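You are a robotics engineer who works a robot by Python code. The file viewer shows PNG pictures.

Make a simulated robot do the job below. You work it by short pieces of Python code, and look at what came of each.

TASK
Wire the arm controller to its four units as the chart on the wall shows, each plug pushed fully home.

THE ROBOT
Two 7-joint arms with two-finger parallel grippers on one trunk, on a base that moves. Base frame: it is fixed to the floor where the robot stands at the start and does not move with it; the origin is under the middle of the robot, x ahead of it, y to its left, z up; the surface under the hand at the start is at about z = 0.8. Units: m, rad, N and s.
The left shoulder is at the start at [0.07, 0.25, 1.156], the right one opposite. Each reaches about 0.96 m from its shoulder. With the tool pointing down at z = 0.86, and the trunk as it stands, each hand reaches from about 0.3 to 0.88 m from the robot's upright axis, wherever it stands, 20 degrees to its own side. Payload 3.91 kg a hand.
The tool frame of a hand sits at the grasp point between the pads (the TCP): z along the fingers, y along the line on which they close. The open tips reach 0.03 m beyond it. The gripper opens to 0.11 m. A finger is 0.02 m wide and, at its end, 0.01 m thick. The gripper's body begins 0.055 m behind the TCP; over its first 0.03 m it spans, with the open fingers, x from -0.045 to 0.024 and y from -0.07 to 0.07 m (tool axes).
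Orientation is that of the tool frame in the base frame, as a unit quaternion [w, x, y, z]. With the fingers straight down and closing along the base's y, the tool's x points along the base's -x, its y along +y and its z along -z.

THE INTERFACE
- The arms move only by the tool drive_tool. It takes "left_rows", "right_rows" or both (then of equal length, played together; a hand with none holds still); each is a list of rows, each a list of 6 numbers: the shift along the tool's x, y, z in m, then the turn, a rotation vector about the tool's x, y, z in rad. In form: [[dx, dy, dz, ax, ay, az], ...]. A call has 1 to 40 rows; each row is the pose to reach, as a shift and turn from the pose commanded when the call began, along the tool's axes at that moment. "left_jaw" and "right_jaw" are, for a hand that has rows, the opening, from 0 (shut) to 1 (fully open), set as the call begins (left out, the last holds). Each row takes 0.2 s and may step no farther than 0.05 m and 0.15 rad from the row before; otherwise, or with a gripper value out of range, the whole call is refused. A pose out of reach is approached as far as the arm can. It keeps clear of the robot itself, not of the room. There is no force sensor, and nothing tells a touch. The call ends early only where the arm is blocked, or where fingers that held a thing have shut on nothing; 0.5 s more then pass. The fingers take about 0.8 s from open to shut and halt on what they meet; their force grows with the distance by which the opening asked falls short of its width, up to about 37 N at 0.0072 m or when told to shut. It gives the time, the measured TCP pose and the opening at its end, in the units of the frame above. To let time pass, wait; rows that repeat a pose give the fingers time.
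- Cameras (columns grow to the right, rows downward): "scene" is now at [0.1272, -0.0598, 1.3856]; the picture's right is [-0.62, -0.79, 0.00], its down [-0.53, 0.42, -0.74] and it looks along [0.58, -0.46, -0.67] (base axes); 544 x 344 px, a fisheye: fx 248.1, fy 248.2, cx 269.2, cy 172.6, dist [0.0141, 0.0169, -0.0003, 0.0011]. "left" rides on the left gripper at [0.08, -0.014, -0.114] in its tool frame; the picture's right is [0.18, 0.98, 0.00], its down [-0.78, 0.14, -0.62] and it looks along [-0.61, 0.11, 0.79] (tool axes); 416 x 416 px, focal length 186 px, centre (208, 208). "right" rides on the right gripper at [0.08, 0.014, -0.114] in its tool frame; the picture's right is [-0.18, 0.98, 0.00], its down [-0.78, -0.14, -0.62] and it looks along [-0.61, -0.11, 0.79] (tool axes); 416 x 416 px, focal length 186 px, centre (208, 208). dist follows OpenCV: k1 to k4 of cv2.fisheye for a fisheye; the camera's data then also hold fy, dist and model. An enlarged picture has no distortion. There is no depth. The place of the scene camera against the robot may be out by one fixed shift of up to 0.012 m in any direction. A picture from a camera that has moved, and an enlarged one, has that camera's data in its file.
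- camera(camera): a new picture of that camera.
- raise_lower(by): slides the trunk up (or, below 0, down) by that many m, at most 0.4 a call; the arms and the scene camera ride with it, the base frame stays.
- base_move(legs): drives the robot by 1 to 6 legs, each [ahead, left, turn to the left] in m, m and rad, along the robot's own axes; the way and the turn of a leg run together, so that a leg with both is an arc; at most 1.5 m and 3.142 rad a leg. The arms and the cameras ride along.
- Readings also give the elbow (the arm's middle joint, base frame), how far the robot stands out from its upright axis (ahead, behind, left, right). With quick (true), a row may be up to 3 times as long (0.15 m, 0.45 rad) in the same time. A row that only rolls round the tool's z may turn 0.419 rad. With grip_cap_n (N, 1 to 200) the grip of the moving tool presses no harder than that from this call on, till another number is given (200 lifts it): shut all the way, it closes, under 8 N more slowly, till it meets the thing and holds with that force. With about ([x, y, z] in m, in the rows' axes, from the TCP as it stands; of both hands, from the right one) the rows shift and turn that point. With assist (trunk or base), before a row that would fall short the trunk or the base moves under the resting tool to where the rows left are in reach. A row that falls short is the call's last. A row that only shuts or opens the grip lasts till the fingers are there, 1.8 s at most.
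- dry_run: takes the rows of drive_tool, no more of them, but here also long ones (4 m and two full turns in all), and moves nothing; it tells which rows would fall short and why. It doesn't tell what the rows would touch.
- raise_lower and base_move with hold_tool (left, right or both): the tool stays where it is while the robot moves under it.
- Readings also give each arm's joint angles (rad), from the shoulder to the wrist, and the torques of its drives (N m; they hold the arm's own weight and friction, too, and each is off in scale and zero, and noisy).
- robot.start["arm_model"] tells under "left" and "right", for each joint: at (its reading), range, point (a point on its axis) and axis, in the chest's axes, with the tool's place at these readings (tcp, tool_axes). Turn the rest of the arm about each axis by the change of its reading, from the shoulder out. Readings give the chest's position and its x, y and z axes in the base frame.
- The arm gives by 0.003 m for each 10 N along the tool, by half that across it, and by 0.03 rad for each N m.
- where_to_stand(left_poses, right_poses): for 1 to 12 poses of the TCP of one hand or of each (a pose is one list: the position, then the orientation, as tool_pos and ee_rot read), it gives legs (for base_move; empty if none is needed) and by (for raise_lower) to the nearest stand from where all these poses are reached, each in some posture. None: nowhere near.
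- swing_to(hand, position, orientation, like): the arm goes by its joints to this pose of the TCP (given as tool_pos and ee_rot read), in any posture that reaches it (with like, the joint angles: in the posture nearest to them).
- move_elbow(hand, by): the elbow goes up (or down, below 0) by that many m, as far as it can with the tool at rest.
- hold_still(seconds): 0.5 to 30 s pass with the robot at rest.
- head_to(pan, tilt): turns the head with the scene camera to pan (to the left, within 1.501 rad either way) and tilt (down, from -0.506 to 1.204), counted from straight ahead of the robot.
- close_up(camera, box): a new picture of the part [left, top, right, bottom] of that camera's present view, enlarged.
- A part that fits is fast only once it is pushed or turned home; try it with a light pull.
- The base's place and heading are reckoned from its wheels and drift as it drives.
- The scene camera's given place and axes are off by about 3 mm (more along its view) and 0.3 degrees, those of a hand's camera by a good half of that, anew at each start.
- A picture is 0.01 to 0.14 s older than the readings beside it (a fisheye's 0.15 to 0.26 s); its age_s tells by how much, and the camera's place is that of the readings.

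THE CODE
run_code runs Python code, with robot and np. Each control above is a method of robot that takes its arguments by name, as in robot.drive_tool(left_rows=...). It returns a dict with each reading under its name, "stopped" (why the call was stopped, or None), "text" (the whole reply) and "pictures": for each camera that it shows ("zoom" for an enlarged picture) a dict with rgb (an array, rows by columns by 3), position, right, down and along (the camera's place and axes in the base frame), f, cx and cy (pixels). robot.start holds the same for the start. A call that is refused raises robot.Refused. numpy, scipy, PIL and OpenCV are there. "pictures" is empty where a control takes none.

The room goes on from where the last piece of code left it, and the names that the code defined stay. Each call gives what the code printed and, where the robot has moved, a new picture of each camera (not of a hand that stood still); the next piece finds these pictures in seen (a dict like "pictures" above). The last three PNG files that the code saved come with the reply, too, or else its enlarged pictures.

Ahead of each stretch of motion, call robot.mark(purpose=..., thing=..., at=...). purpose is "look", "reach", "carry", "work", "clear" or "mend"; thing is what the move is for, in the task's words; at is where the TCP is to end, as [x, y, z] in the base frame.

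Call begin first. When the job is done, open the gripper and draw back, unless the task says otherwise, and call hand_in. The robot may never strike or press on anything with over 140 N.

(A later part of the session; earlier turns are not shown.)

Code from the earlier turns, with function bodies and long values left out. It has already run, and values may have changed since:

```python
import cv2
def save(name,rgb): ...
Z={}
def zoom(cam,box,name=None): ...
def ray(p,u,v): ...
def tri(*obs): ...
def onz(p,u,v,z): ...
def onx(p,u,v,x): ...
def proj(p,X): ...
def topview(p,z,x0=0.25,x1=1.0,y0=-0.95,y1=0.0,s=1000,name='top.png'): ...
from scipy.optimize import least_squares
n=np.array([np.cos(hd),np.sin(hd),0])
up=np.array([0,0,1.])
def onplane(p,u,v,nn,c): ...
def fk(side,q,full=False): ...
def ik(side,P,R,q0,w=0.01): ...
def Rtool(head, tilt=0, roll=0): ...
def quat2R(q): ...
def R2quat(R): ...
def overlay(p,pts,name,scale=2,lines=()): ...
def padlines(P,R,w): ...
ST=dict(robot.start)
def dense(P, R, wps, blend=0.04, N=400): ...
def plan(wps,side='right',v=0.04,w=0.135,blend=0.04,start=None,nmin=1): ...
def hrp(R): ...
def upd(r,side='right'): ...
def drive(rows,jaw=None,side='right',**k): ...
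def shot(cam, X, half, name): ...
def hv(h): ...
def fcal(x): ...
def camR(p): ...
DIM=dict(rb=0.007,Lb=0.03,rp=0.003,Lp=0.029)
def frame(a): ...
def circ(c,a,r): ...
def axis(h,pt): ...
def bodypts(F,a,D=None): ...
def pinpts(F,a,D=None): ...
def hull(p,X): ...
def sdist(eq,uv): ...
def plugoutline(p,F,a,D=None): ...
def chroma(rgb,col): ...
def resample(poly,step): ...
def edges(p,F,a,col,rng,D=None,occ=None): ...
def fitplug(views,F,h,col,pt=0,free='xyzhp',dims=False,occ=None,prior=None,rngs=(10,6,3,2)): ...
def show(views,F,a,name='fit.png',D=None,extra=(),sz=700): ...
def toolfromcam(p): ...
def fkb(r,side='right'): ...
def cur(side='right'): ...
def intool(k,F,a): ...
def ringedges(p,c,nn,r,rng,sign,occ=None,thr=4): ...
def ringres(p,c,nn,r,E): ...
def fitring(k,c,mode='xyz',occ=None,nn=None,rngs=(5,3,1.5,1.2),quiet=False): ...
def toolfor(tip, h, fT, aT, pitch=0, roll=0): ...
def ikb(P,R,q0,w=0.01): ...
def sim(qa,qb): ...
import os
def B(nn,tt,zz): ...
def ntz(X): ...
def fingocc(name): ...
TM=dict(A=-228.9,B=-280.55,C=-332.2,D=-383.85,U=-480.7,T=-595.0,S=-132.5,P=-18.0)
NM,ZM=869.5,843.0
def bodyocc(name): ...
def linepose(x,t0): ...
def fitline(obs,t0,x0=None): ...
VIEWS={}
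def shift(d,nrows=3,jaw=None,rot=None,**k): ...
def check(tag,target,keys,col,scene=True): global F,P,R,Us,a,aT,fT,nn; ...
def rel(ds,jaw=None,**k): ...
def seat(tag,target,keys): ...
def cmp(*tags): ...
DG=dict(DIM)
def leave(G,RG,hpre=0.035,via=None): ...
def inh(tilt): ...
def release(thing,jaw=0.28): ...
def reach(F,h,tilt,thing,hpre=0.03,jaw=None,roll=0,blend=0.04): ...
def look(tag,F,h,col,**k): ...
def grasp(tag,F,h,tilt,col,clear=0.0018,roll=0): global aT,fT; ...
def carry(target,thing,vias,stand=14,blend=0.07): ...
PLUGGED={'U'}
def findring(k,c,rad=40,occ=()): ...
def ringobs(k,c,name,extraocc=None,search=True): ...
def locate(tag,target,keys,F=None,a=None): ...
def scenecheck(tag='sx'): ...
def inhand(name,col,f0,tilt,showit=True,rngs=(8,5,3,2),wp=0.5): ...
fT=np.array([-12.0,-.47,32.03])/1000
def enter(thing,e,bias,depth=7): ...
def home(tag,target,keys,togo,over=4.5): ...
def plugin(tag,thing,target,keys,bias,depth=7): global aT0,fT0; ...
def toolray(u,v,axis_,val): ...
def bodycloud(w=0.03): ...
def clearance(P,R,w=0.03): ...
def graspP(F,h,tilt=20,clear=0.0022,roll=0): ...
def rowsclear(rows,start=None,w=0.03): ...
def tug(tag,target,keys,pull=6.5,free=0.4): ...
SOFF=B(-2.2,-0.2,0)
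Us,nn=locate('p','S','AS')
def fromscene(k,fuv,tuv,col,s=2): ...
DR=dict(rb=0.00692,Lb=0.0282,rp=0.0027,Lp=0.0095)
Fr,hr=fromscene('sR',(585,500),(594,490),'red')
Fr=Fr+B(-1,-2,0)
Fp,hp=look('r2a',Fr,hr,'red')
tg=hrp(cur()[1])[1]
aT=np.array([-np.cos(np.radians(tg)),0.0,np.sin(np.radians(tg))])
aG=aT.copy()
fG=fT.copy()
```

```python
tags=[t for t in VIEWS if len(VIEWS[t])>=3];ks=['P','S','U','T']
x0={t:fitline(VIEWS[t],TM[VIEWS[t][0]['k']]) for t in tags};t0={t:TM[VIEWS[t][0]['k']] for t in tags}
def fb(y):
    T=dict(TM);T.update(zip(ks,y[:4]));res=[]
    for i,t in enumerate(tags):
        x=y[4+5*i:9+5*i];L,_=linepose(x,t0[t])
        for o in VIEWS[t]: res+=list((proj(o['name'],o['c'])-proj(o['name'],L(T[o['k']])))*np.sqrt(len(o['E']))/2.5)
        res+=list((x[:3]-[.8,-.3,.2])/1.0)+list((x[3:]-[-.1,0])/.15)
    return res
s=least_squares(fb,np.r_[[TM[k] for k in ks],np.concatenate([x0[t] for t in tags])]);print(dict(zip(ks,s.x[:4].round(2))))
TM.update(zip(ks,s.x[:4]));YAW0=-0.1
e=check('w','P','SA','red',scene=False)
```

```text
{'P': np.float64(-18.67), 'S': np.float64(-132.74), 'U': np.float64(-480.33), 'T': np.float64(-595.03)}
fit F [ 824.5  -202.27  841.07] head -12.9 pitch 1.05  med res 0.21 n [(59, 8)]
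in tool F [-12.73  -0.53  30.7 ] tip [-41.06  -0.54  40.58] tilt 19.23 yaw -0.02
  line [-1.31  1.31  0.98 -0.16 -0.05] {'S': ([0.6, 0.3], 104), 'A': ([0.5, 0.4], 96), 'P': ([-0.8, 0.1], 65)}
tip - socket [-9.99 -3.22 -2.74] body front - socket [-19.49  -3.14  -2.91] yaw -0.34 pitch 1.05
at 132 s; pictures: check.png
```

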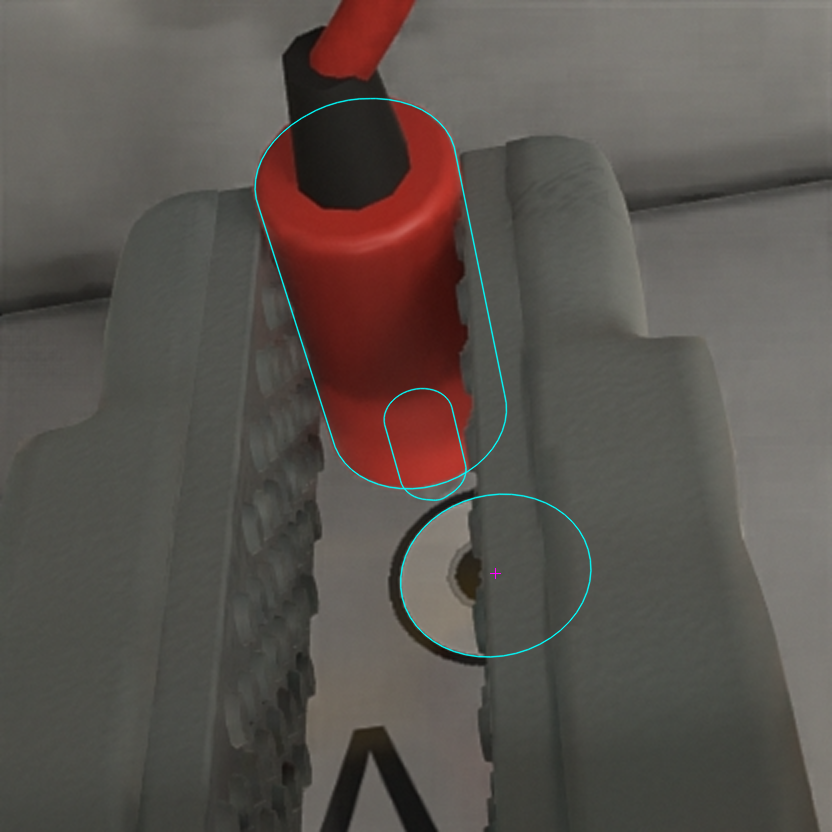

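```python
fT,aT=fG.copy(),aG.copy();P,R=cur();e=ntz(P+R@(fT+aT*DIM['Lp']))-ntz(Us);print(e)
def tug(tag,target,keys,pull=8.5,free=0.4):
    push=(ST['right_joint torques'][5]-free)/0.21
    back=(push+pull)/2.8;print('push about',round(push,1),'N; back',round(back,1))
    rel([(-back*.6,0,0),(-back,0,0)])
    return seat(tag,target,keys)
nn=hv(-12.65)
plugin('x','red plug into the power unit socket','P','SA',np.array([0.7,-0.15,-0.75]),depth=4.5)
```

```text
[-11.0872  -3.1763  -2.326 ]
t 133.0 stopped None P [ 0.8173 -0.1952  0.866 ] head,tilt,roll [-12.39  20.06  -0.04] w 0.0123
   q [1.072, 0.253, -0.784, 1.016, 0.579, -1.51, 0.674] tau [32.46, 1.68, 10.23, 6.44, -0.33, 0.78, 0.01] elbow [0.4186, -0.339, 0.9817] chest [0.0053, -0.0002, 1.1559]
  line [-1.83  3.    0.83 -0.13 -0.01] {'S': ([0.8, 0.5], 92), 'A': ([0.7, 0.4], 95), 'P': ([-0.3, 0.8], 46)}
grip point - socket [-6.16 -0.01 -1.73]
t 133.9 stopped None P [ 0.8253 -0.197   0.8666] head,tilt,roll [-12.37  19.34  -0.19] w 0.0123
   q [1.094, 0.234, -0.78, 0.955, 0.586, -1.499, 0.649] tau [36.78, 1.1, 10.85, 5.5, -1.34, 3.23, 0.07] elbow [0.4249, -0.3283, 0.988] chest [0.0029, -0.0009, 1.1553]
  line [ 0.15  2.6   0.36 -0.19 -0.13] {'S': ([0.4, 0.2], 113), 'A': ([0.4, 0.3], 109)}
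grip point - socket [-0.17  0.37 -0.91]
push about 14.1 N; back 8.1
t 134.6 stopped None P [ 0.8257 -0.1973  0.8658] head,tilt,roll [-12.41  20.46  -0.09] w 0.0123
   q [1.079, 0.248, -0.78, 1.0, 0.574, -1.499, 0.668] tau [29.67, -0.7, 9.13, 5.7, 0.58, -0.26, 0.07] elbow [0.4213, -0.3356, 0.9837] chest [0.0082, -0.0016, 1.1567]
  line [ 1.33  2.26 -0.2  -0.14 -0.11] {'S': ([0.1, -0.0], 116), 'A': ([0.1, 0.1], 108)}
grip point - socket [-0.49  0.52 -0.72]
at 135 s; pictures: scene, right, cmp.png
```

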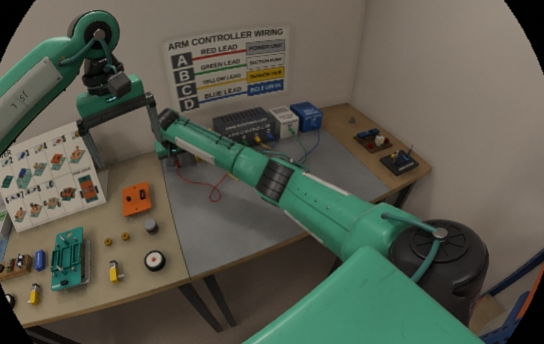

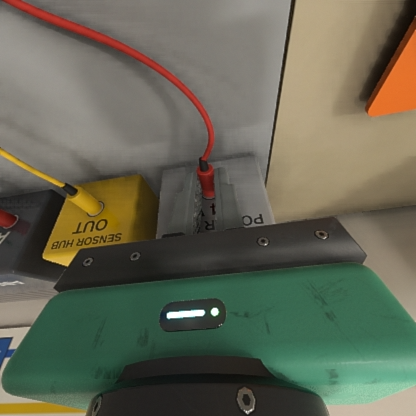

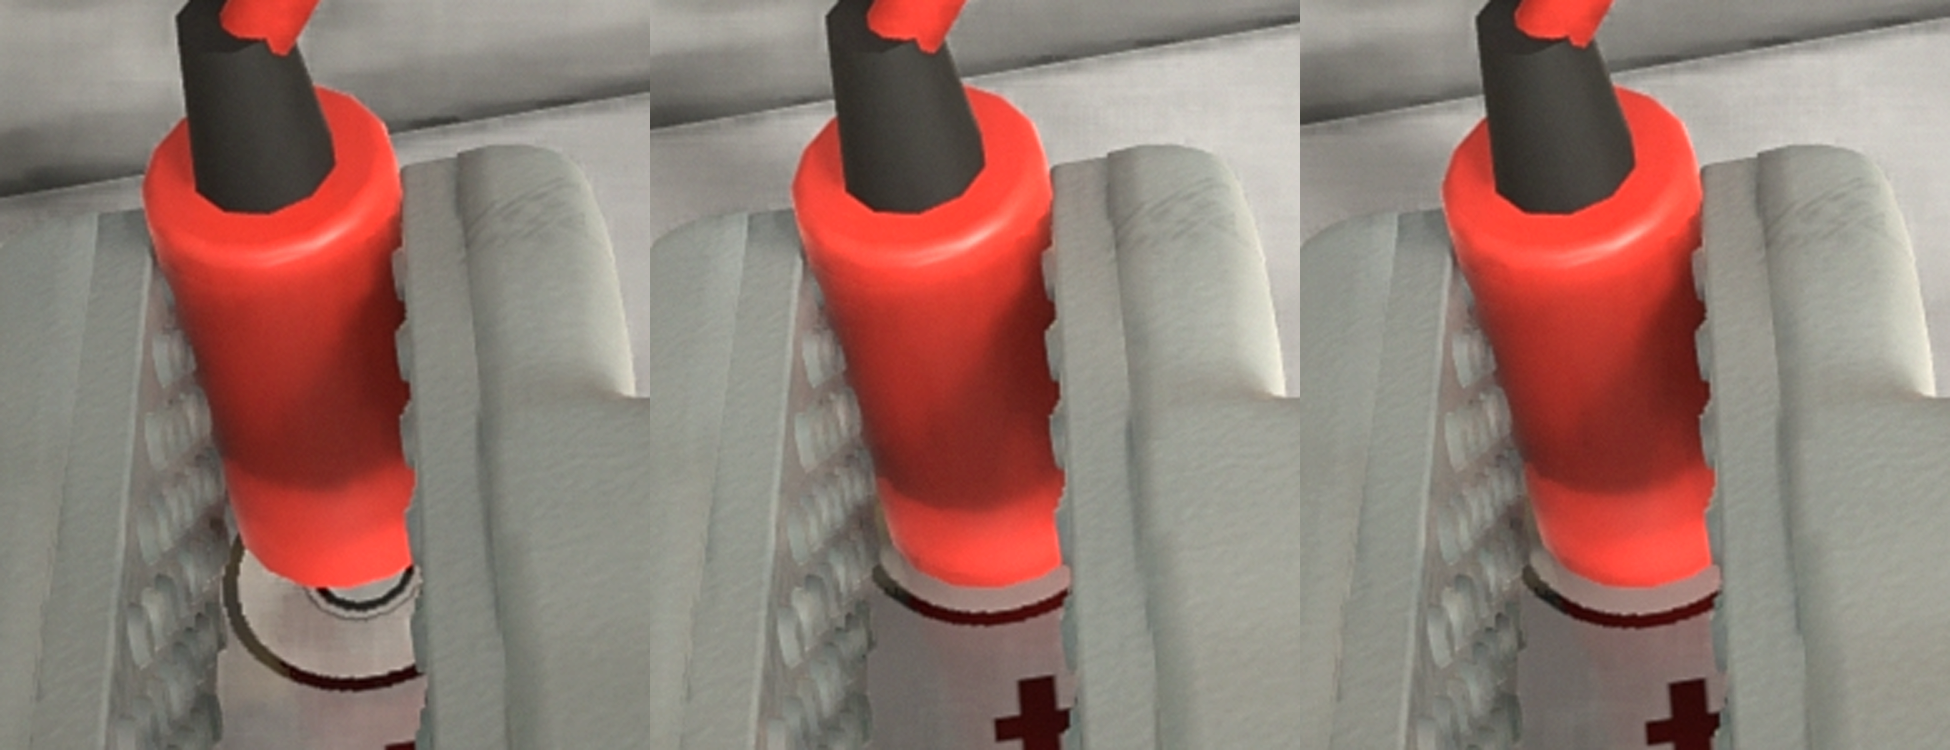

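```python
rel([(5,-.2,.3),(9,-.2,.4),(11.5,-.2,.4)]);seat('x4','P','SA');cmp('v2','x2','x4')
```

```text
t 135.4 stopped None P [ 0.8256 -0.1978  0.8674] head,tilt,roll [-12.62  18.8   -0.26] w 0.0123
   q [1.101, 0.225, -0.778, 0.932, 0.588, -1.501, 0.641] tau [39.44, 2.26, 11.63, 7.07, -2.03, 4.9, -0.05] elbow [0.4286, -0.324, 0.9908] chest [0.0017, -0.0012, 1.1564]
  line [-0.36  2.1   1.27 -0.29 -0.07] {'S': ([0.7, 0.4], 108), 'A': ([0.5, 0.5], 100)}
grip point - socket [ 0.53  0.02 -1.26]
at 135 s; pictures: scene, left, cmp.png
```

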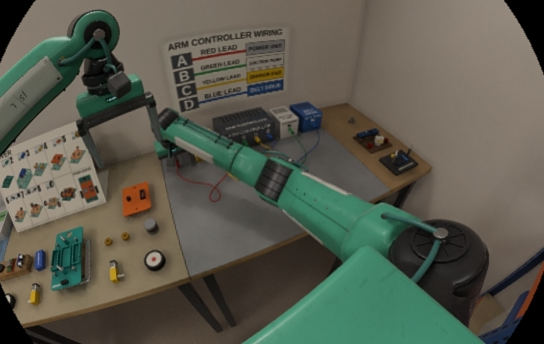

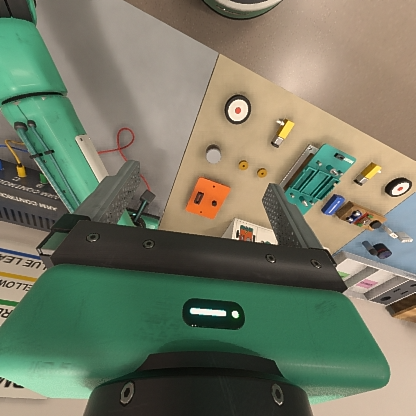

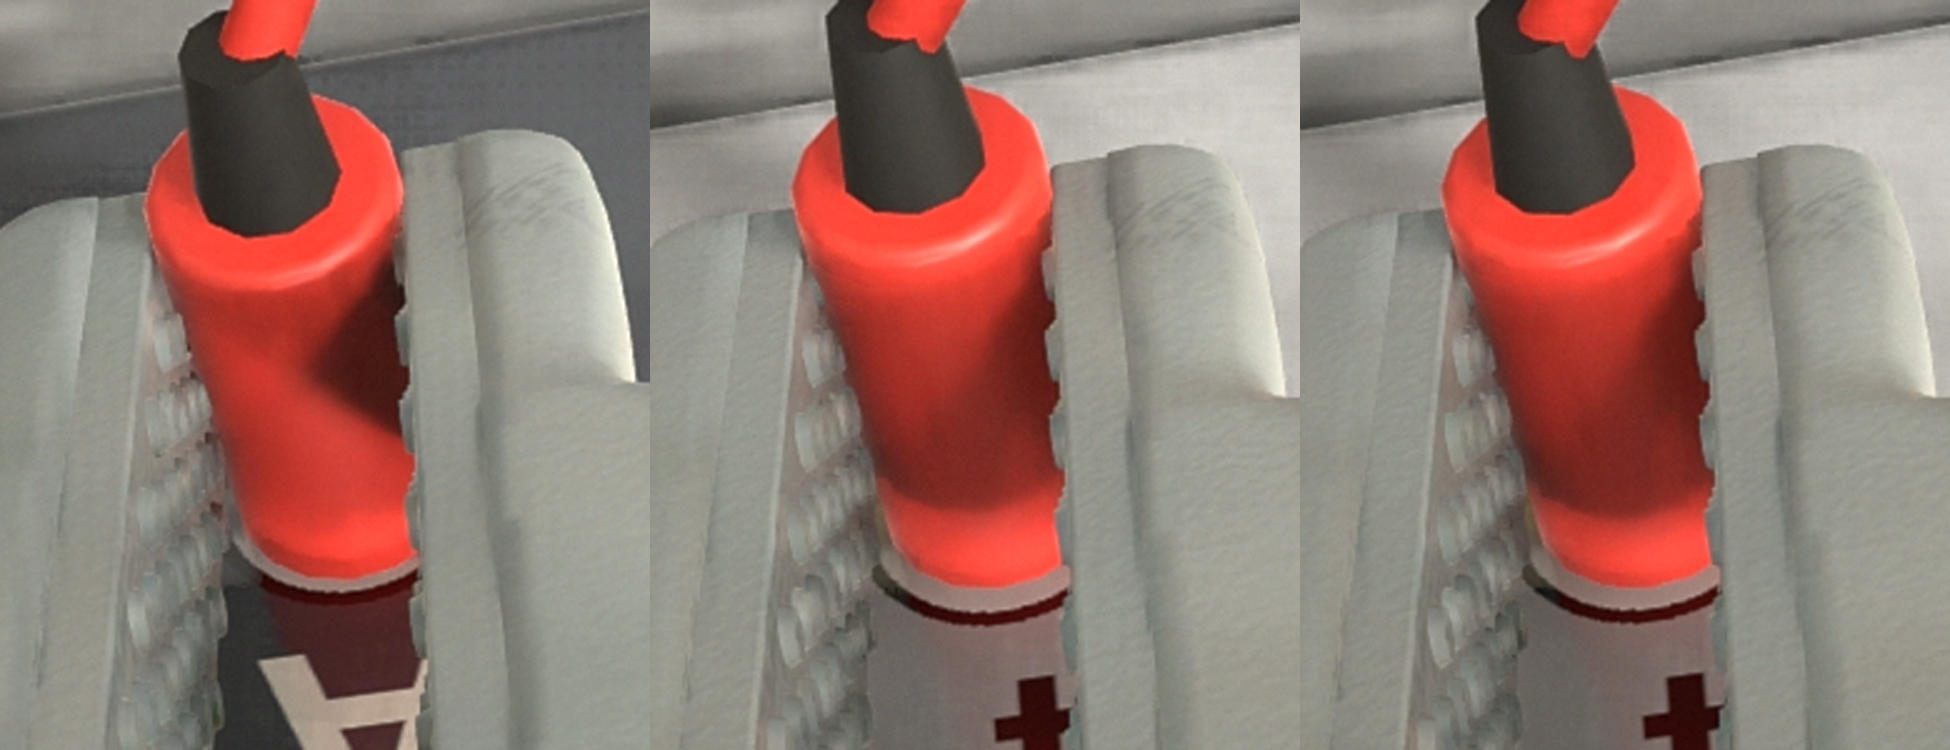

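```python
rel([(-6,0,0),(-11,0,0),(-13,0,0)]);seat('x5','P','SA');cmp('x4','x5')
shot('scene',B(NM,TM['P'],ZM),14,'sP')
```

```text
t 136.1 stopped None P [ 0.8237 -0.1969  0.866 ] head,tilt,roll [-12.64  20.44  -0.08] w 0.0123
   q [1.077, 0.248, -0.778, 1.004, 0.569, -1.501, 0.67] tau [29.06, -2.05, 8.12, 7.23, 1.03, -1.25, 0.08] elbow [0.4215, -0.335, 0.9814] chest [0.0074, -0.0019, 1.1559]
  line [-1.67  2.71  0.47 -0.31 -0.02] {'S': ([1.2, 0.4], 91), 'A': ([1.1, 0.4], 89), 'P': ([-0.2, 0.8], 41)}
grip point - socket [ 0.49 -0.06 -1.23]
at 136 s; pictures: scene, left, cmp.png, sP.png
```

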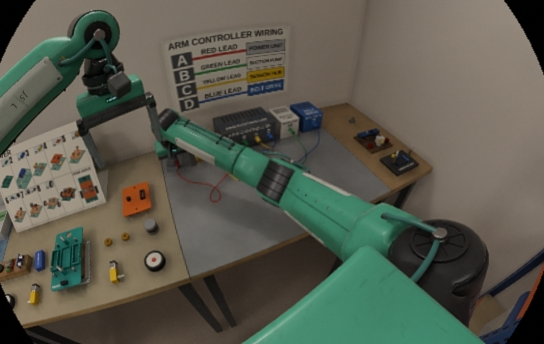

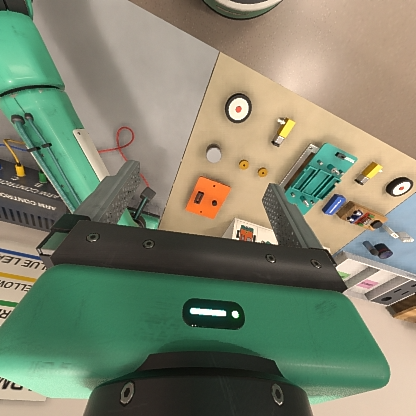

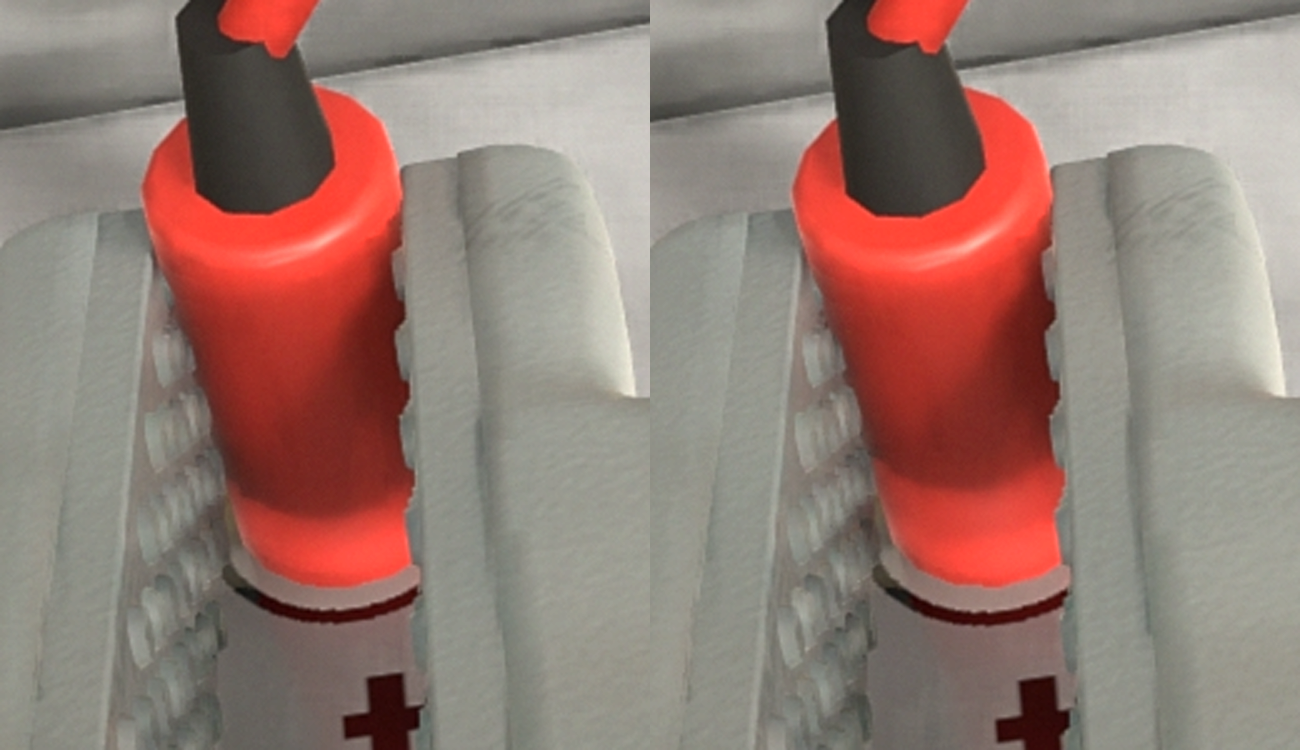

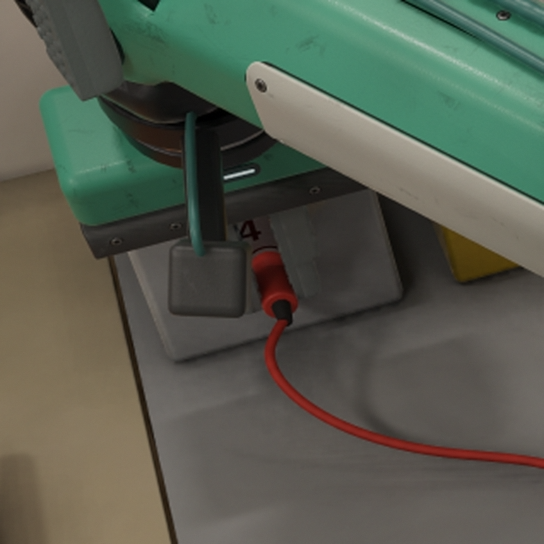

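```python
rel([(3,0,0)]);PLUGGED.add('P')
release('red plug in the power unit',jaw=0.55)
cP=B(NM,TM['P'],ZM)
shot('right',cP-n*.008,25,'vP1')
Pc=B(770,-170,945)
robot.mark(purpose='clear',thing='wired units',at=[0.52,-0.50,1.05])
rows=plan([(Pc,Rtool(10,15))]);print(min(rowsclear(rows,w=.11)))
drive(rows,jaw=1)
shot('right',cP-n*.008,25,'vP2');shot('left',cP,20,'vP3')
for k in('vP1','vP2','vP3'): os.remove(k+'.png')
save('two.png',np.clip(np.hstack([overlay(k,[],None,1.6) for k in('vP1','vP2','vP3')])*1.4,0,255))
```

```text
t 136.6 stopped None P [ 0.8255 -0.1977  0.8661] head,tilt,roll [-12.59  20.31  -0.12] w 0.0123
   q [1.08, 0.244, -0.777, 0.995, 0.569, -1.501, 0.667] tau [31.76, -1.81, 9.26, 7.23, 0.65, -0.48, 0.01] elbow [0.4243, -0.3338, 0.9851] chest [0.0064, -0.0016, 1.1571]
t 138.6 stopped None P [ 0.7966 -0.1914  0.908 ] head,tilt,roll [-12.67  19.96   0.1 ] w 0.0606
   q [1.072, 0.284, -0.754, 1.164, 0.586, -1.635, 0.717] tau [31.49, 0.5, 10.2, 5.45, 0.09, 0.16, 0.05] elbow [0.4172, -0.3502, 0.983] chest [0.0057, -0.0004, 1.1563]
34.0
t 140.3 stopped None P [ 0.7161 -0.3303  0.9458] head,tilt,roll [10.51 14.98 -0.2 ] w 0.1097
   q [0.983, 0.641, -0.641, 1.466, 0.916, -1.749, 0.264] tau [27.59, 5.52, 11.35, 4.22, 0.13, 0.02, 0.12] elbow [0.3514, -0.4797, 0.9854] chest [0.0068, -0.0009, 1.1572]
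at 140 s; pictures: scene, right, two.png
```

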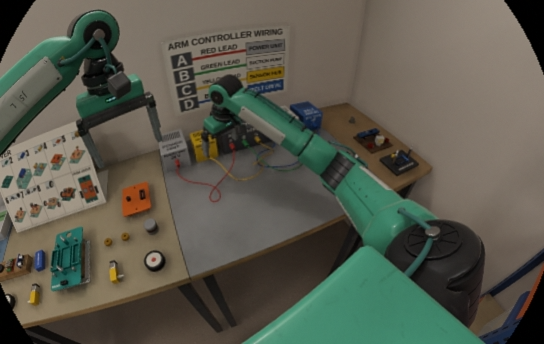

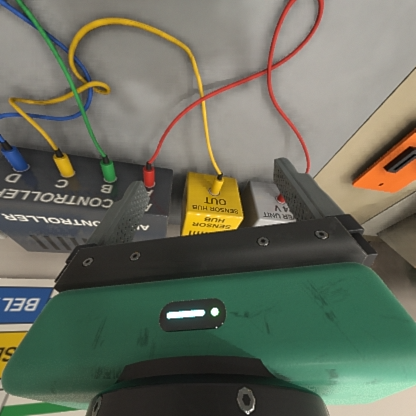

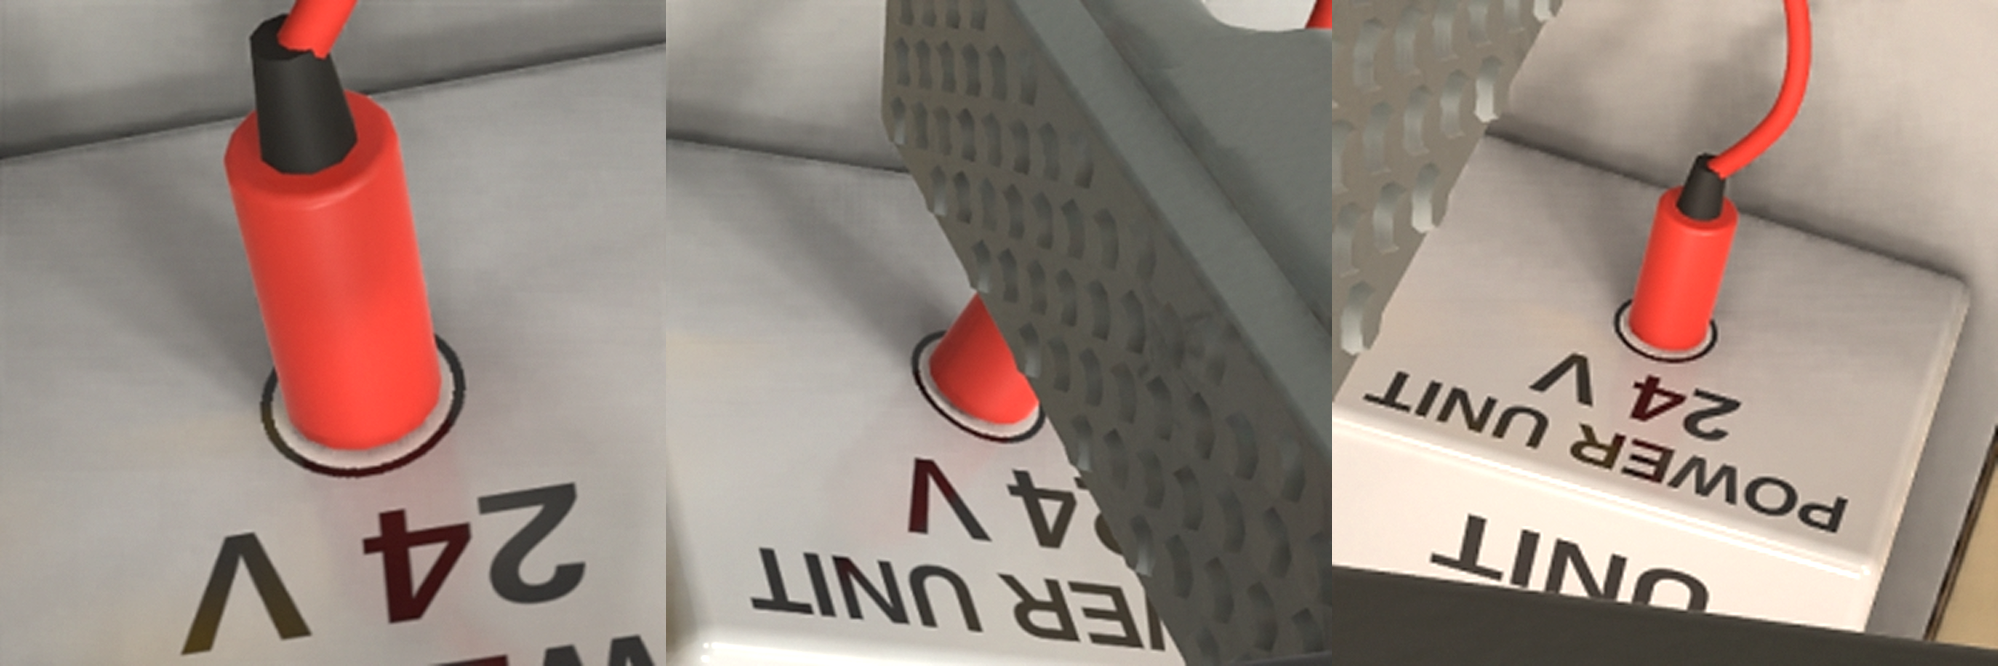

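```python
COL=dict(P='red',A='red',S='yellow',C='yellow',B='green',U='green',D='blue',T='blue')
def apparent(name,k):
    p=Z[name];occ=(fingocc(name)+bodyocc(name)) if p['cam']=='right' else []
    c=findring(name,B(NM+.5,TM[k],ZM),28,occ);o2=occ+[hull(name,bodypts(c,n,dict(DG,rb=0.0068)))[1]]
    x=np.r_[ntz(c)[1:],8.1];nn_=c@n*1000
    for rng in(2.5,1.5,1.2):
        E=ringedges(name,B(nn_,*x[:2]),n,x[2]/1000,rng,1,o2,thr=6)
        if len(E)<40: return None
        x=least_squares(lambda y:np.r_[ringres(name,B(nn_,*y[:2]),n,y[2]/1000,E),(y-x)*.01],x,loss='soft_l1',f_scale=.3).x
    c=B(nn_,*x[:2]);y=x[:2].copy()
    for rng in(5,3,2):
        Fc=B(nn_,*y);Eb=edges(name,Fc,n,COL[k],rng,dict(DG,Lp=.003),occ)[0]
        Eb=Eb[abs(ringres(name,Fc,n,.0069,Eb))<rng+1]
        if len(Eb)<12: return None
        y=least_squares(lambda v:ringres(name,B(nn_,*v),n,.0069,Eb),y,loss='soft_l1',f_scale=.3).x
    d=ntz(c)-ntz(p['position']);return y-x[:2],d[1:]/d[0],x[2]
for k in 'PSABCDUT':
    for cam in('right','scene','left'):
        try:
            shot(cam,B(NM,TM[k],ZM),35 if cam!='scene' else 22,'z'+cam+k);os.remove('z'+cam+k+'.png')
        except Exception as ex: pass
after=dict(P=['vP1','vP2','vP3'],A=['wA','x3A','x2A'],S=['t1S','t3S','v3S','x3S'],B=['v1B','v3B'],C=['t3C','v3C'],D=['o3D','t3D','v3D'],U=['kU','iU','m3U','o3U'],T=[])
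for k in 'PSABCDUT':
    A_=[];b_=[];out=[]
    for nm in after[k]+['zscene'+k]+(['zright'+k] if k in 'SBCD' else []):
        r=apparent(nm,k)
        if r is None: continue
        A_+=[[-r[1][0],1,0],[-r[1][1],0,1]];b_+=list(r[0]);out.append((nm,r[0].round(2).tolist(),r[1].round(2).tolist(),round(float(r[2]),2)))
    A_+=[[0,.2,0],[0,0,.2]];b_+=[0,0]
    print(k,'dn,dt,dz',np.linalg.lstsq(np.array(A_),np.array(b_),rcond=None)[0].round(2),out)
save('all.png',np.clip(np.hstack([cv2.resize(Z['zscene'+k]['rgb'][200:380,200:360],None,fx=1.5,fy=1.5,interpolation=cv2.INTER_CUBIC) for k in 'PSABCDUT'])*1.5,0,255))
```

```text
P dn,dt,dz [-0.59  0.13 -0.37] [('vP1', [0.1, -0.82], [-0.09, -0.88], 8.11), ('vP2', [0.64, -1.02], [0.88, -0.94], 8.04)]
S dn,dt,dz [-0.12  0.13  0.08] [('t1S', [0.21, 0.03], [0.84, -0.66], 8.05), ('t3S', [0.23, 0.02], [0.98, -0.76], 8.01), ('v3S', [0.21, -0.02], [0.6, -0.75], 8.0), ('x3S', [0.01, -0.0], [-0.95, -0.75], 8.03), ('zrightS', [0.23, -0.1], [0.32, -0.94], 8.08)]
A dn,dt,dz [-0.16  0.07  0.07] [('wA', [-0.14, -0.01], [-1.43, -0.65], 8.12), ('x3A', [-0.24, -0.08], [-1.65, -0.75], 8.0), ('x2A', [-0.18, -0.04], [-1.69, -0.78], 8.07)]
B dn,dt,dz [-1.04  0.23  0.15] [('v1B', [-0.24, -0.57], [-0.47, -0.73], 8.02), ('v3B', [-0.28, -0.62], [-0.49, -0.76], 8.01), ('zrightB', [-0.19, -0.87], [-0.41, -0.94], 8.07)]
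C dn,dt,dz [-0.18  0.23  0.02] [('t3C', [0.16, -0.1], [-0.51, -0.76], 8.04), ('v3C', [0.07, -0.12], [-0.87, -0.76], 8.02), ('zrightC', [0.11, -0.16], [-0.66, -0.94], 8.08)]
D dn,dt,dz [-0.07  0.08 -0.01] [('o3D', [0.03, -0.09], [-0.53, -0.84], 8.02), ('t3D', [0.03, -0.06], [-0.89, -0.76], 8.05), ('v3D', [-0.03, -0.06], [-1.25, -0.76], 8.02), ('zrightD', [0.04, -0.06], [-0.92, -0.95], 8.07)]
U dn,dt,dz [-0.11  0.1   0.12] [('kU', [0.18, 0.04], [0.66, -0.57], 7.98), ('iU', [0.16, 0.06], [0.58, -0.51], 8.02), ('m3U', [0.01, 0.06], [-0.79, -0.69], 8.06), ('o3U', [-0.05, 0.03], [-1.27, -0.84], 8.03)]
T dn,dt,dz [0. 0. 0.] []
at 140 s; pictures: all.png
```

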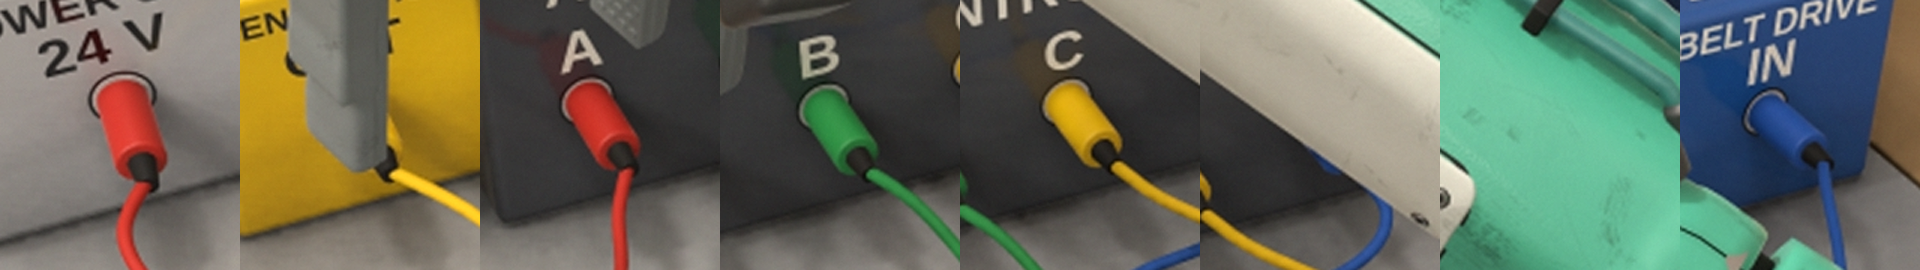

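```python
def crop(nm,k,s=4,hw=58):
    u=proj(nm,B(NM+.5,TM[k],ZM)).astype(int);return cv2.resize(Z[nm]['rgb'][u[1]-hw:u[1]+hw,u[0]-hw:u[0]+hw],(460,460),interpolation=cv2.INTER_CUBIC)
save('all.png',np.clip(np.vstack([np.hstack([crop(*a_) for a_ in[('v3B','B'),('t3C','C'),('zrightB','B'),('zrightC','C')]]),np.hstack([crop('vP1','P',hw=80),crop('zrightS','S'),crop('vP2','P'),crop('t3S','S')])])*1.5,0,255))
for nm in ['t2h','t4h','x2h','x4h','x5h','v2h','v4h','r2h','r3h','o2h','o3h','m2h','m3h','jh','kh','eh','gh']:
    k=dict(t='B',x='P',v='A',r='S',o='C',m='D',j='T',k='T',e='U',g='U')[nm[0]]
    im=Z[nm]['rgb'].astype(float)[215:265,200:208].mean(1);C=chroma(im,COL[k]);Y=im.mean(1)
    i=np.argmin(np.diff(C)[:35]);w=np.maximum(-np.diff(C)[i-2:i+3],0);e1=i+(w*np.arange(-2,3)).sum()/w.sum()
    dY=np.diff(Y);j=i+3+np.argmin(dY[i+3:i+15]);w=np.maximum(-dY[j-2:j+3],0);e2=j+(w*np.arange(-2,3)).sum()/w.sum()
    print(nm,k,'band px',round(e2-e1,1))
```

```text
t2h B band px 6.1
t4h B band px 7.4
x2h P band px 10.1
x4h P band px 9.1
x5h P band px 10.3
v2h A band px 5.5
v4h A band px 6.4
r2h S band px 5.5
r3h S band px 6.4
o2h C band px 4.9
o3h C band px 6.0
m2h D band px 5.0
m3h D band px 6.3
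jh T band px 4.9
kh T band px 7.2
eh U band px 4.6
gh U band px 5.9
at 140 s; pictures: all.png
```

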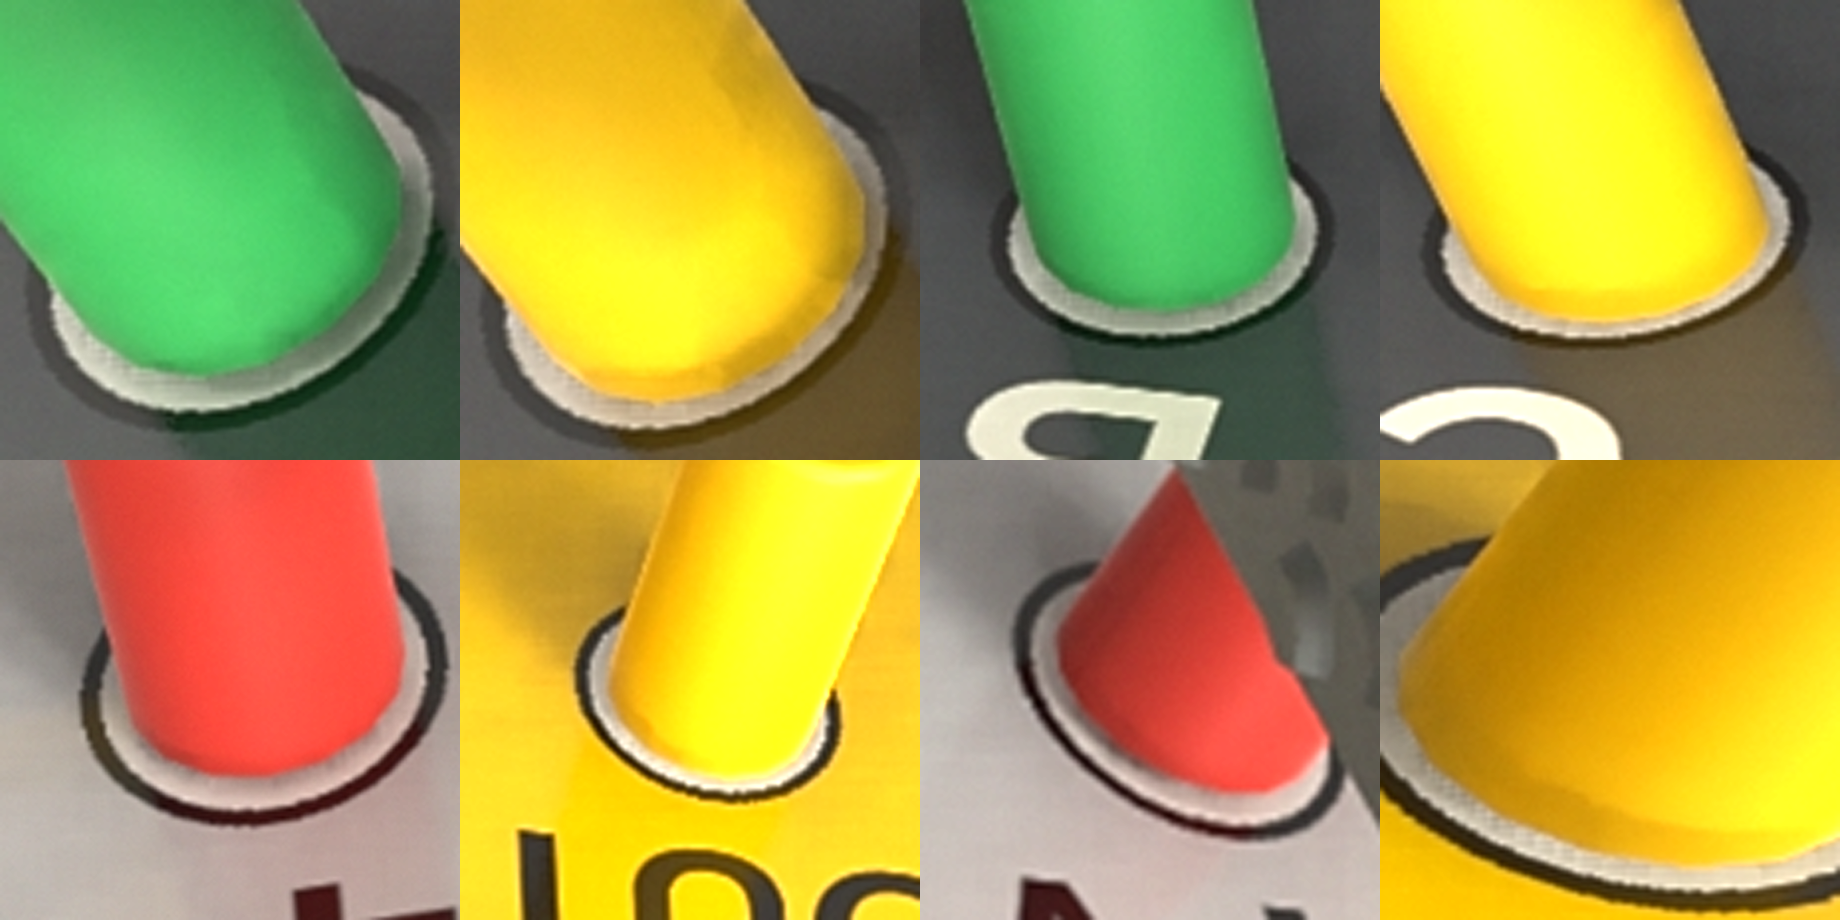

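```python
RS=Rtool(-12.55,15);aS=RS.T@hv(-12.55);fS=np.array([-0.0148,-0.00046,0.0235])
print('front corner behind plug front',((fS-np.array([-.0084,0,.026]))@aS)*1000,'rear edge',(0.011-fS[0])/np.cos(np.radians(15))*1000)
def regrip_pre(k,thing,vias=()):
    G=B(NM+.3,TM[k]+.8,ZM)-RS@fS;print('clearance',clearance(G,RS,0.014))
    robot.mark(purpose='mend',thing=thing,at=G.tolist())
    rows=plan(list(vias)+[(G-RS[:,2]*0.028-n*0.002,RS)]);print(rowsclear(rows,w=.06))
    drive(rows,jaw=0.28)
DIM.update(DR)
regrip_pre('P','red plug: press fully home in the power unit',[(B(805,-45,925),Rtool(-8,15))])
Us,nn=locate('y','P','SA');P,R=cur()
drive(plan([(Us-n*.0003-up*.0002-RS@fS,RS)],v=0.015))
Us,nn=locate('y2','P','SA');P,R=cur();print('grip point - socket',ntz(P+R@fS)-ntz(Us))
shot('right',Us,35,'y2h');Fq,hq,pq,_=fitplug(['y2h'],Us,-12.5,'red',occ={'y2h':fingocc('y2h')},rngs=(8,7,7));print(ntz(Fq)-ntz(Us));intool('y2h',Fq,axis(hq,pq));print(apparent('y2h','P'))
show(['y2h'],Fq,axis(hq,pq),'y2h.png',sz=832)
```

```text
front corner behind plug front 5.534877675493736 rear edge 26.710125454580144
clearance 2.9
[np.float64(69.2), np.float64(66.6), np.float64(58.8), np.float64(49.9), np.float64(35.6), np.float64(19.9), np.float64(12.1)]
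t 142.3 stopped None P [ 0.8162 -0.1987  0.8884] head,tilt,roll [-13.01  14.79   0.07] w 0.0305
   q [1.124, 0.23, -0.75, 0.96, 0.627, -1.606, 0.642] tau [31.58, 0.87, 9.68, 6.37, 0.07, 0.28, -0.03] elbow [0.4308, -0.3286, 1.0027] chest [0.0057, -0.0022, 1.156]
  line [-0.84  1.08  0.26 -0.1  -0.08] {'S': ([0.3, 0.3], 97), 'A': ([0.3, 0.3], 92), 'P': ([0.2, 0.5], 102)}
t 144.3 stopped None P [ 0.8274 -0.2004  0.8631] head,tilt,roll [-12.53  15.25  -0.19] w 0.0305
   q [1.115, 0.213, -0.757, 0.89, 0.613, -1.536, 0.611] tau [32.58, 0.51, 9.58, 6.34, -0.01, 0.19, 0.12] elbow [0.4298, -0.3195, 0.9987] chest [0.0058, -0.0021, 1.156]
  line [ 0.97  2.58  0.56 -0.09 -0.14] {'S': ([0.1, 0.1], 115), 'A': ([0.1, 0.1], 109), 'P': ([0.1, 0.0], 119)}
grip point - socket [ 1.0889 -2.5091  0.7136]
fit F [ 847.23 -202.67  842.68] head -12.62 pitch 4.12  med res 0.23 n [(233, 17)]
[ 0.5129  0.0777 -0.8792]
in tool F [-13.82   2.13  24.88] tip [-43.26   2.07  30.67] tilt 11.13 yaw -0.11
(array([ 0.0824, -0.8949]), array([-0.1003, -0.8599]), np.float64(7.997336977391137))
at 144 s; pictures: scene, right, y2h.png
```

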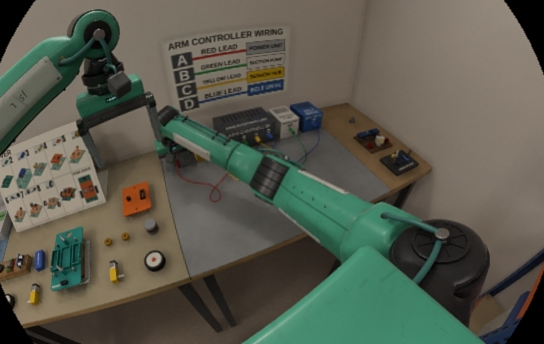

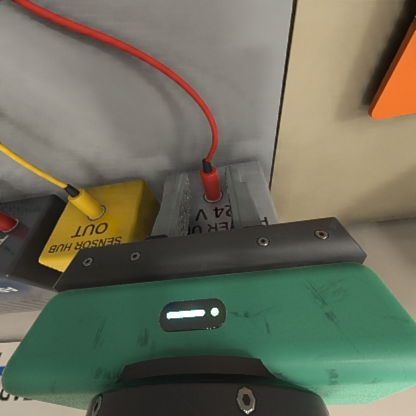

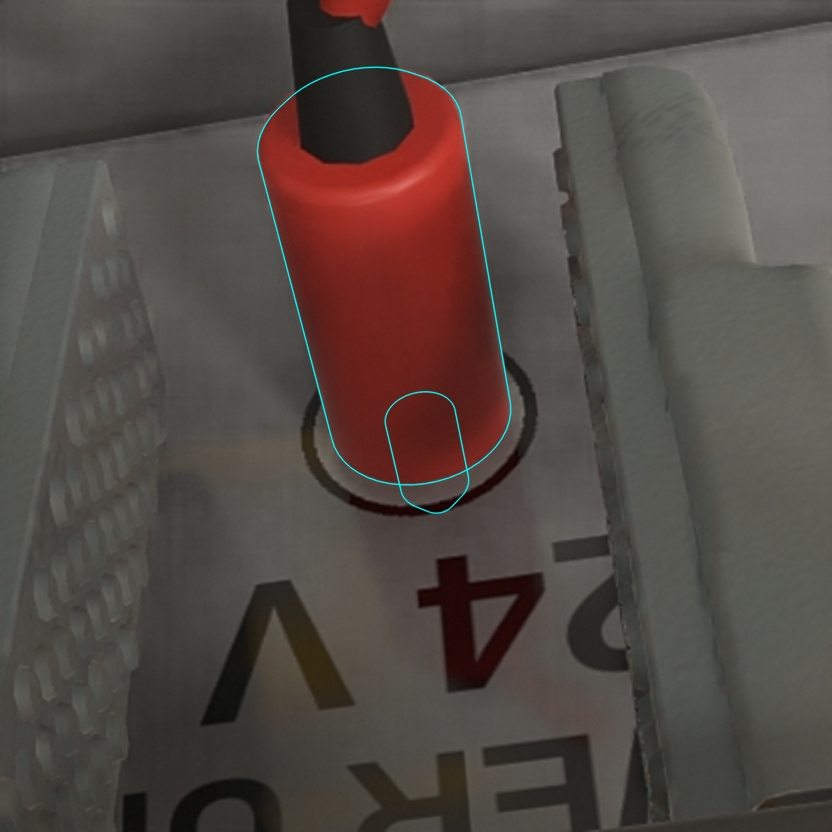

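```python
for k in 'SA':
    shot('right',B(NM-14,TM[k]+2,ZM),42,'y2w'+k);os.remove('y2w'+k+'.png')
for nm,k in[('y2wS','S'),('y2wA','A'),('zrightS','S'),('zrightB','B'),('zrightC','C'),('zrightD','D'),('v3B','B'),('v1B','B'),('t3C','C'),('vP1','P'),('y2h','P'),('yP','P'),('zsceneT','T'),('zsceneA','A'),('zsceneB','B'),('zsceneC','C'),('zsceneP','P')]:
    occ=fingocc(nm) if Z[nm]['cam']=='right' else []
    c=findring(nm,B(NM+.5,TM[k],ZM),28,occ);print(nm,end=' ')
    fitplug([nm],c,-12.5,COL[k],occ={nm:occ},rngs=(8,7,7),prior=lambda F,a:np.repeat([(F-c)@n*1000*2],20))
```

```text
y2wS fit F [ 821.92 -313.94  843.81] head -13.51 pitch -0.92  med res 0.25 n [(206, 2)]
y2wA fit F [ 801.08 -407.94  844.09] head -13.13 pitch 0.21  med res 0.01 n [(97, 3)]
zrightS fit F [ 821.5  -315.18  843.23] head -13.04 pitch 0.95  med res 0.21 n [(124, 7)]
zrightB fit F [ 789.51 -460.38  842.38] head -12.69 pitch 0.05  med res 0.24 n [(156, 14)]
zrightC fit F [ 778.41 -510.75  843.02] head -13.12 pitch -0.32  med res 0.25 n [(176, 4)]
zrightD fit F [ 767.29 -561.49  843.04] head -13.1 pitch -0.34  med res 0.21 n [(194, 2)]
v3B fit F [ 789.35 -460.59  842.96] head -12.95 pitch -0.08  med res 0.25 n [(223, 17)]
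v1B fit F [ 789.16 -461.37  842.68] head -12.79 pitch -0.2  med res 0.25 n [(212, 14)]
t3C fit F [ 778.3  -510.91  844.13] head -13.35 pitch -0.43  med res 0.25 n [(223, 15)]
vP1 fit F [ 845.82 -203.26  842.42] head -12.77 pitch 4.22  med res 0.27 n [(252, 22)]
y2h fit F [ 846.59 -202.47  843.13] head -12.7 pitch 3.22  med res 0.26 n [(233, 16)]
yP fit F [ 845.72 -203.93  841.77] head -12.58 pitch 5.06  med res 0.25 n [(209, 13)]
zsceneT fit F [ 725.92 -749.84  874.51] head 0.78 pitch 48.99  med res 0.48 n [(41, 14)]
zsceneA fit F [ 800.08 -412.55  836.5 ] head -36.48 pitch -47.42  med res 0.01 n [(20, 0)]
zsceneB fit F [ 789.75 -459.54  844.66] head -13.85 pitch -2.5  med res 0.24 n [(66, 0)]
zsceneC fit F [ 777.72 -514.22  837.24] head 11.45 pitch 47.16  med res 0.37 n [(45, 5)]
zsceneP fit F [ 845.76 -204.78  845.02] head -12.59 pitch 0.84  med res 0.23 n [(74, 0)]
at 144 s; pictures: 1529_zoom.png, 1532_zoom.png
```

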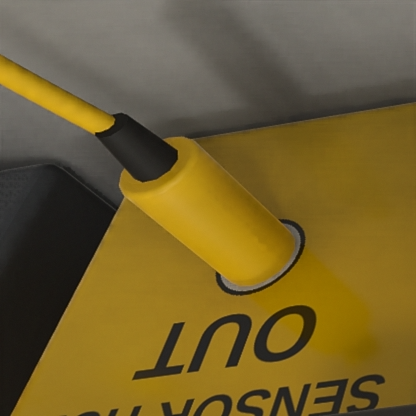

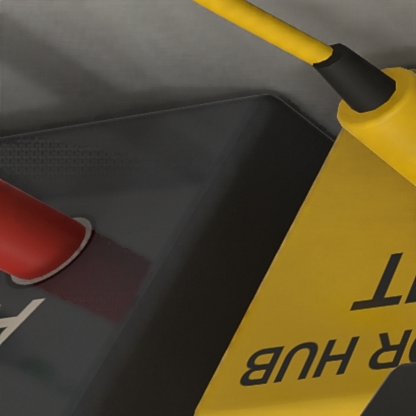

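```python
rel([(-1.2,2.5,-2.0)])
drive([[0]*6],jaw=0)
def band(nm,k):
    im=Z[nm]['rgb'].astype(float)[205:275,200:208].mean(1);C=chroma(im,COL[k]);Y=im.mean(1)
    i=np.argmin(np.diff(C)[:50]);w=np.maximum(-np.diff(C)[i-2:i+3],0);e1=i+(w*np.arange(-2,3)).sum()/w.sum()
    dY=np.diff(Y);j=i+3+np.argmin(dY[i+3:i+17]);w=np.maximum(-dY[j-2:j+3],0);e2=j+(w*np.arange(-2,3)).sum()/w.sum();return round(e2-e1,1)
fT0,aT0=fS.copy(),aS.copy()
d=seat('y3','P','SA');print('band',band('y3h','P'))
P,R=cur();c=P+R@fS-B(*d)
Fq,hq,pq,_=fitplug(['y3h'],c-up*.0008,-12.5,'red',pt=4,occ={'y3h':fingocc('y3h')},rngs=(8,7,7),prior=lambda F,a:np.repeat([(F-c)@n*1000*2],20));print(ntz(Fq)-ntz(c))
show(['y3h'],Fq,axis(hq,pq),'y2h.png',sz=832)
```

```text
t 144.9 stopped None P [ 0.8256 -0.1966  0.8605] head,tilt,roll [-12.49  15.21   0.02] w 0.0305
   q [1.11, 0.208, -0.759, 0.888, 0.609, -1.532, 0.616] tau [32.04, 0.22, 8.75, 6.09, -0.02, 0.11, 0.11] elbow [0.4314, -0.3196, 0.9927] chest [0.0059, -0.002, 1.156]
t 145.5 stopped None P [ 0.8244 -0.197   0.8606] head,tilt,roll [-12.46  15.09  -0.06] w 0.0123
   q [1.112, 0.209, -0.757, 0.888, 0.609, -1.534, 0.614] tau [33.23, -0.13, 9.23, 6.2, 0.02, 0.29, 0.0] elbow [0.4294, -0.318, 0.9951] chest [0.0058, -0.0021, 1.156]
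  line [-0.97  2.49  0.7  -0.07 -0.05] {'S': ([0.4, 0.4], 108), 'A': ([0.6, 0.2], 99), 'P': ([0.1, 0.7], 45)}
grip point - socket [-0.63  0.31 -1.91]
band 10.8
fit F [ 844.82 -202.2   843.23] head -13.7 pitch 3.12  med res 0.01 n [(41, 10)]
[-0.0008  0.1122 -0.4642]
at 146 s; pictures: scene, right, y2h.png
```

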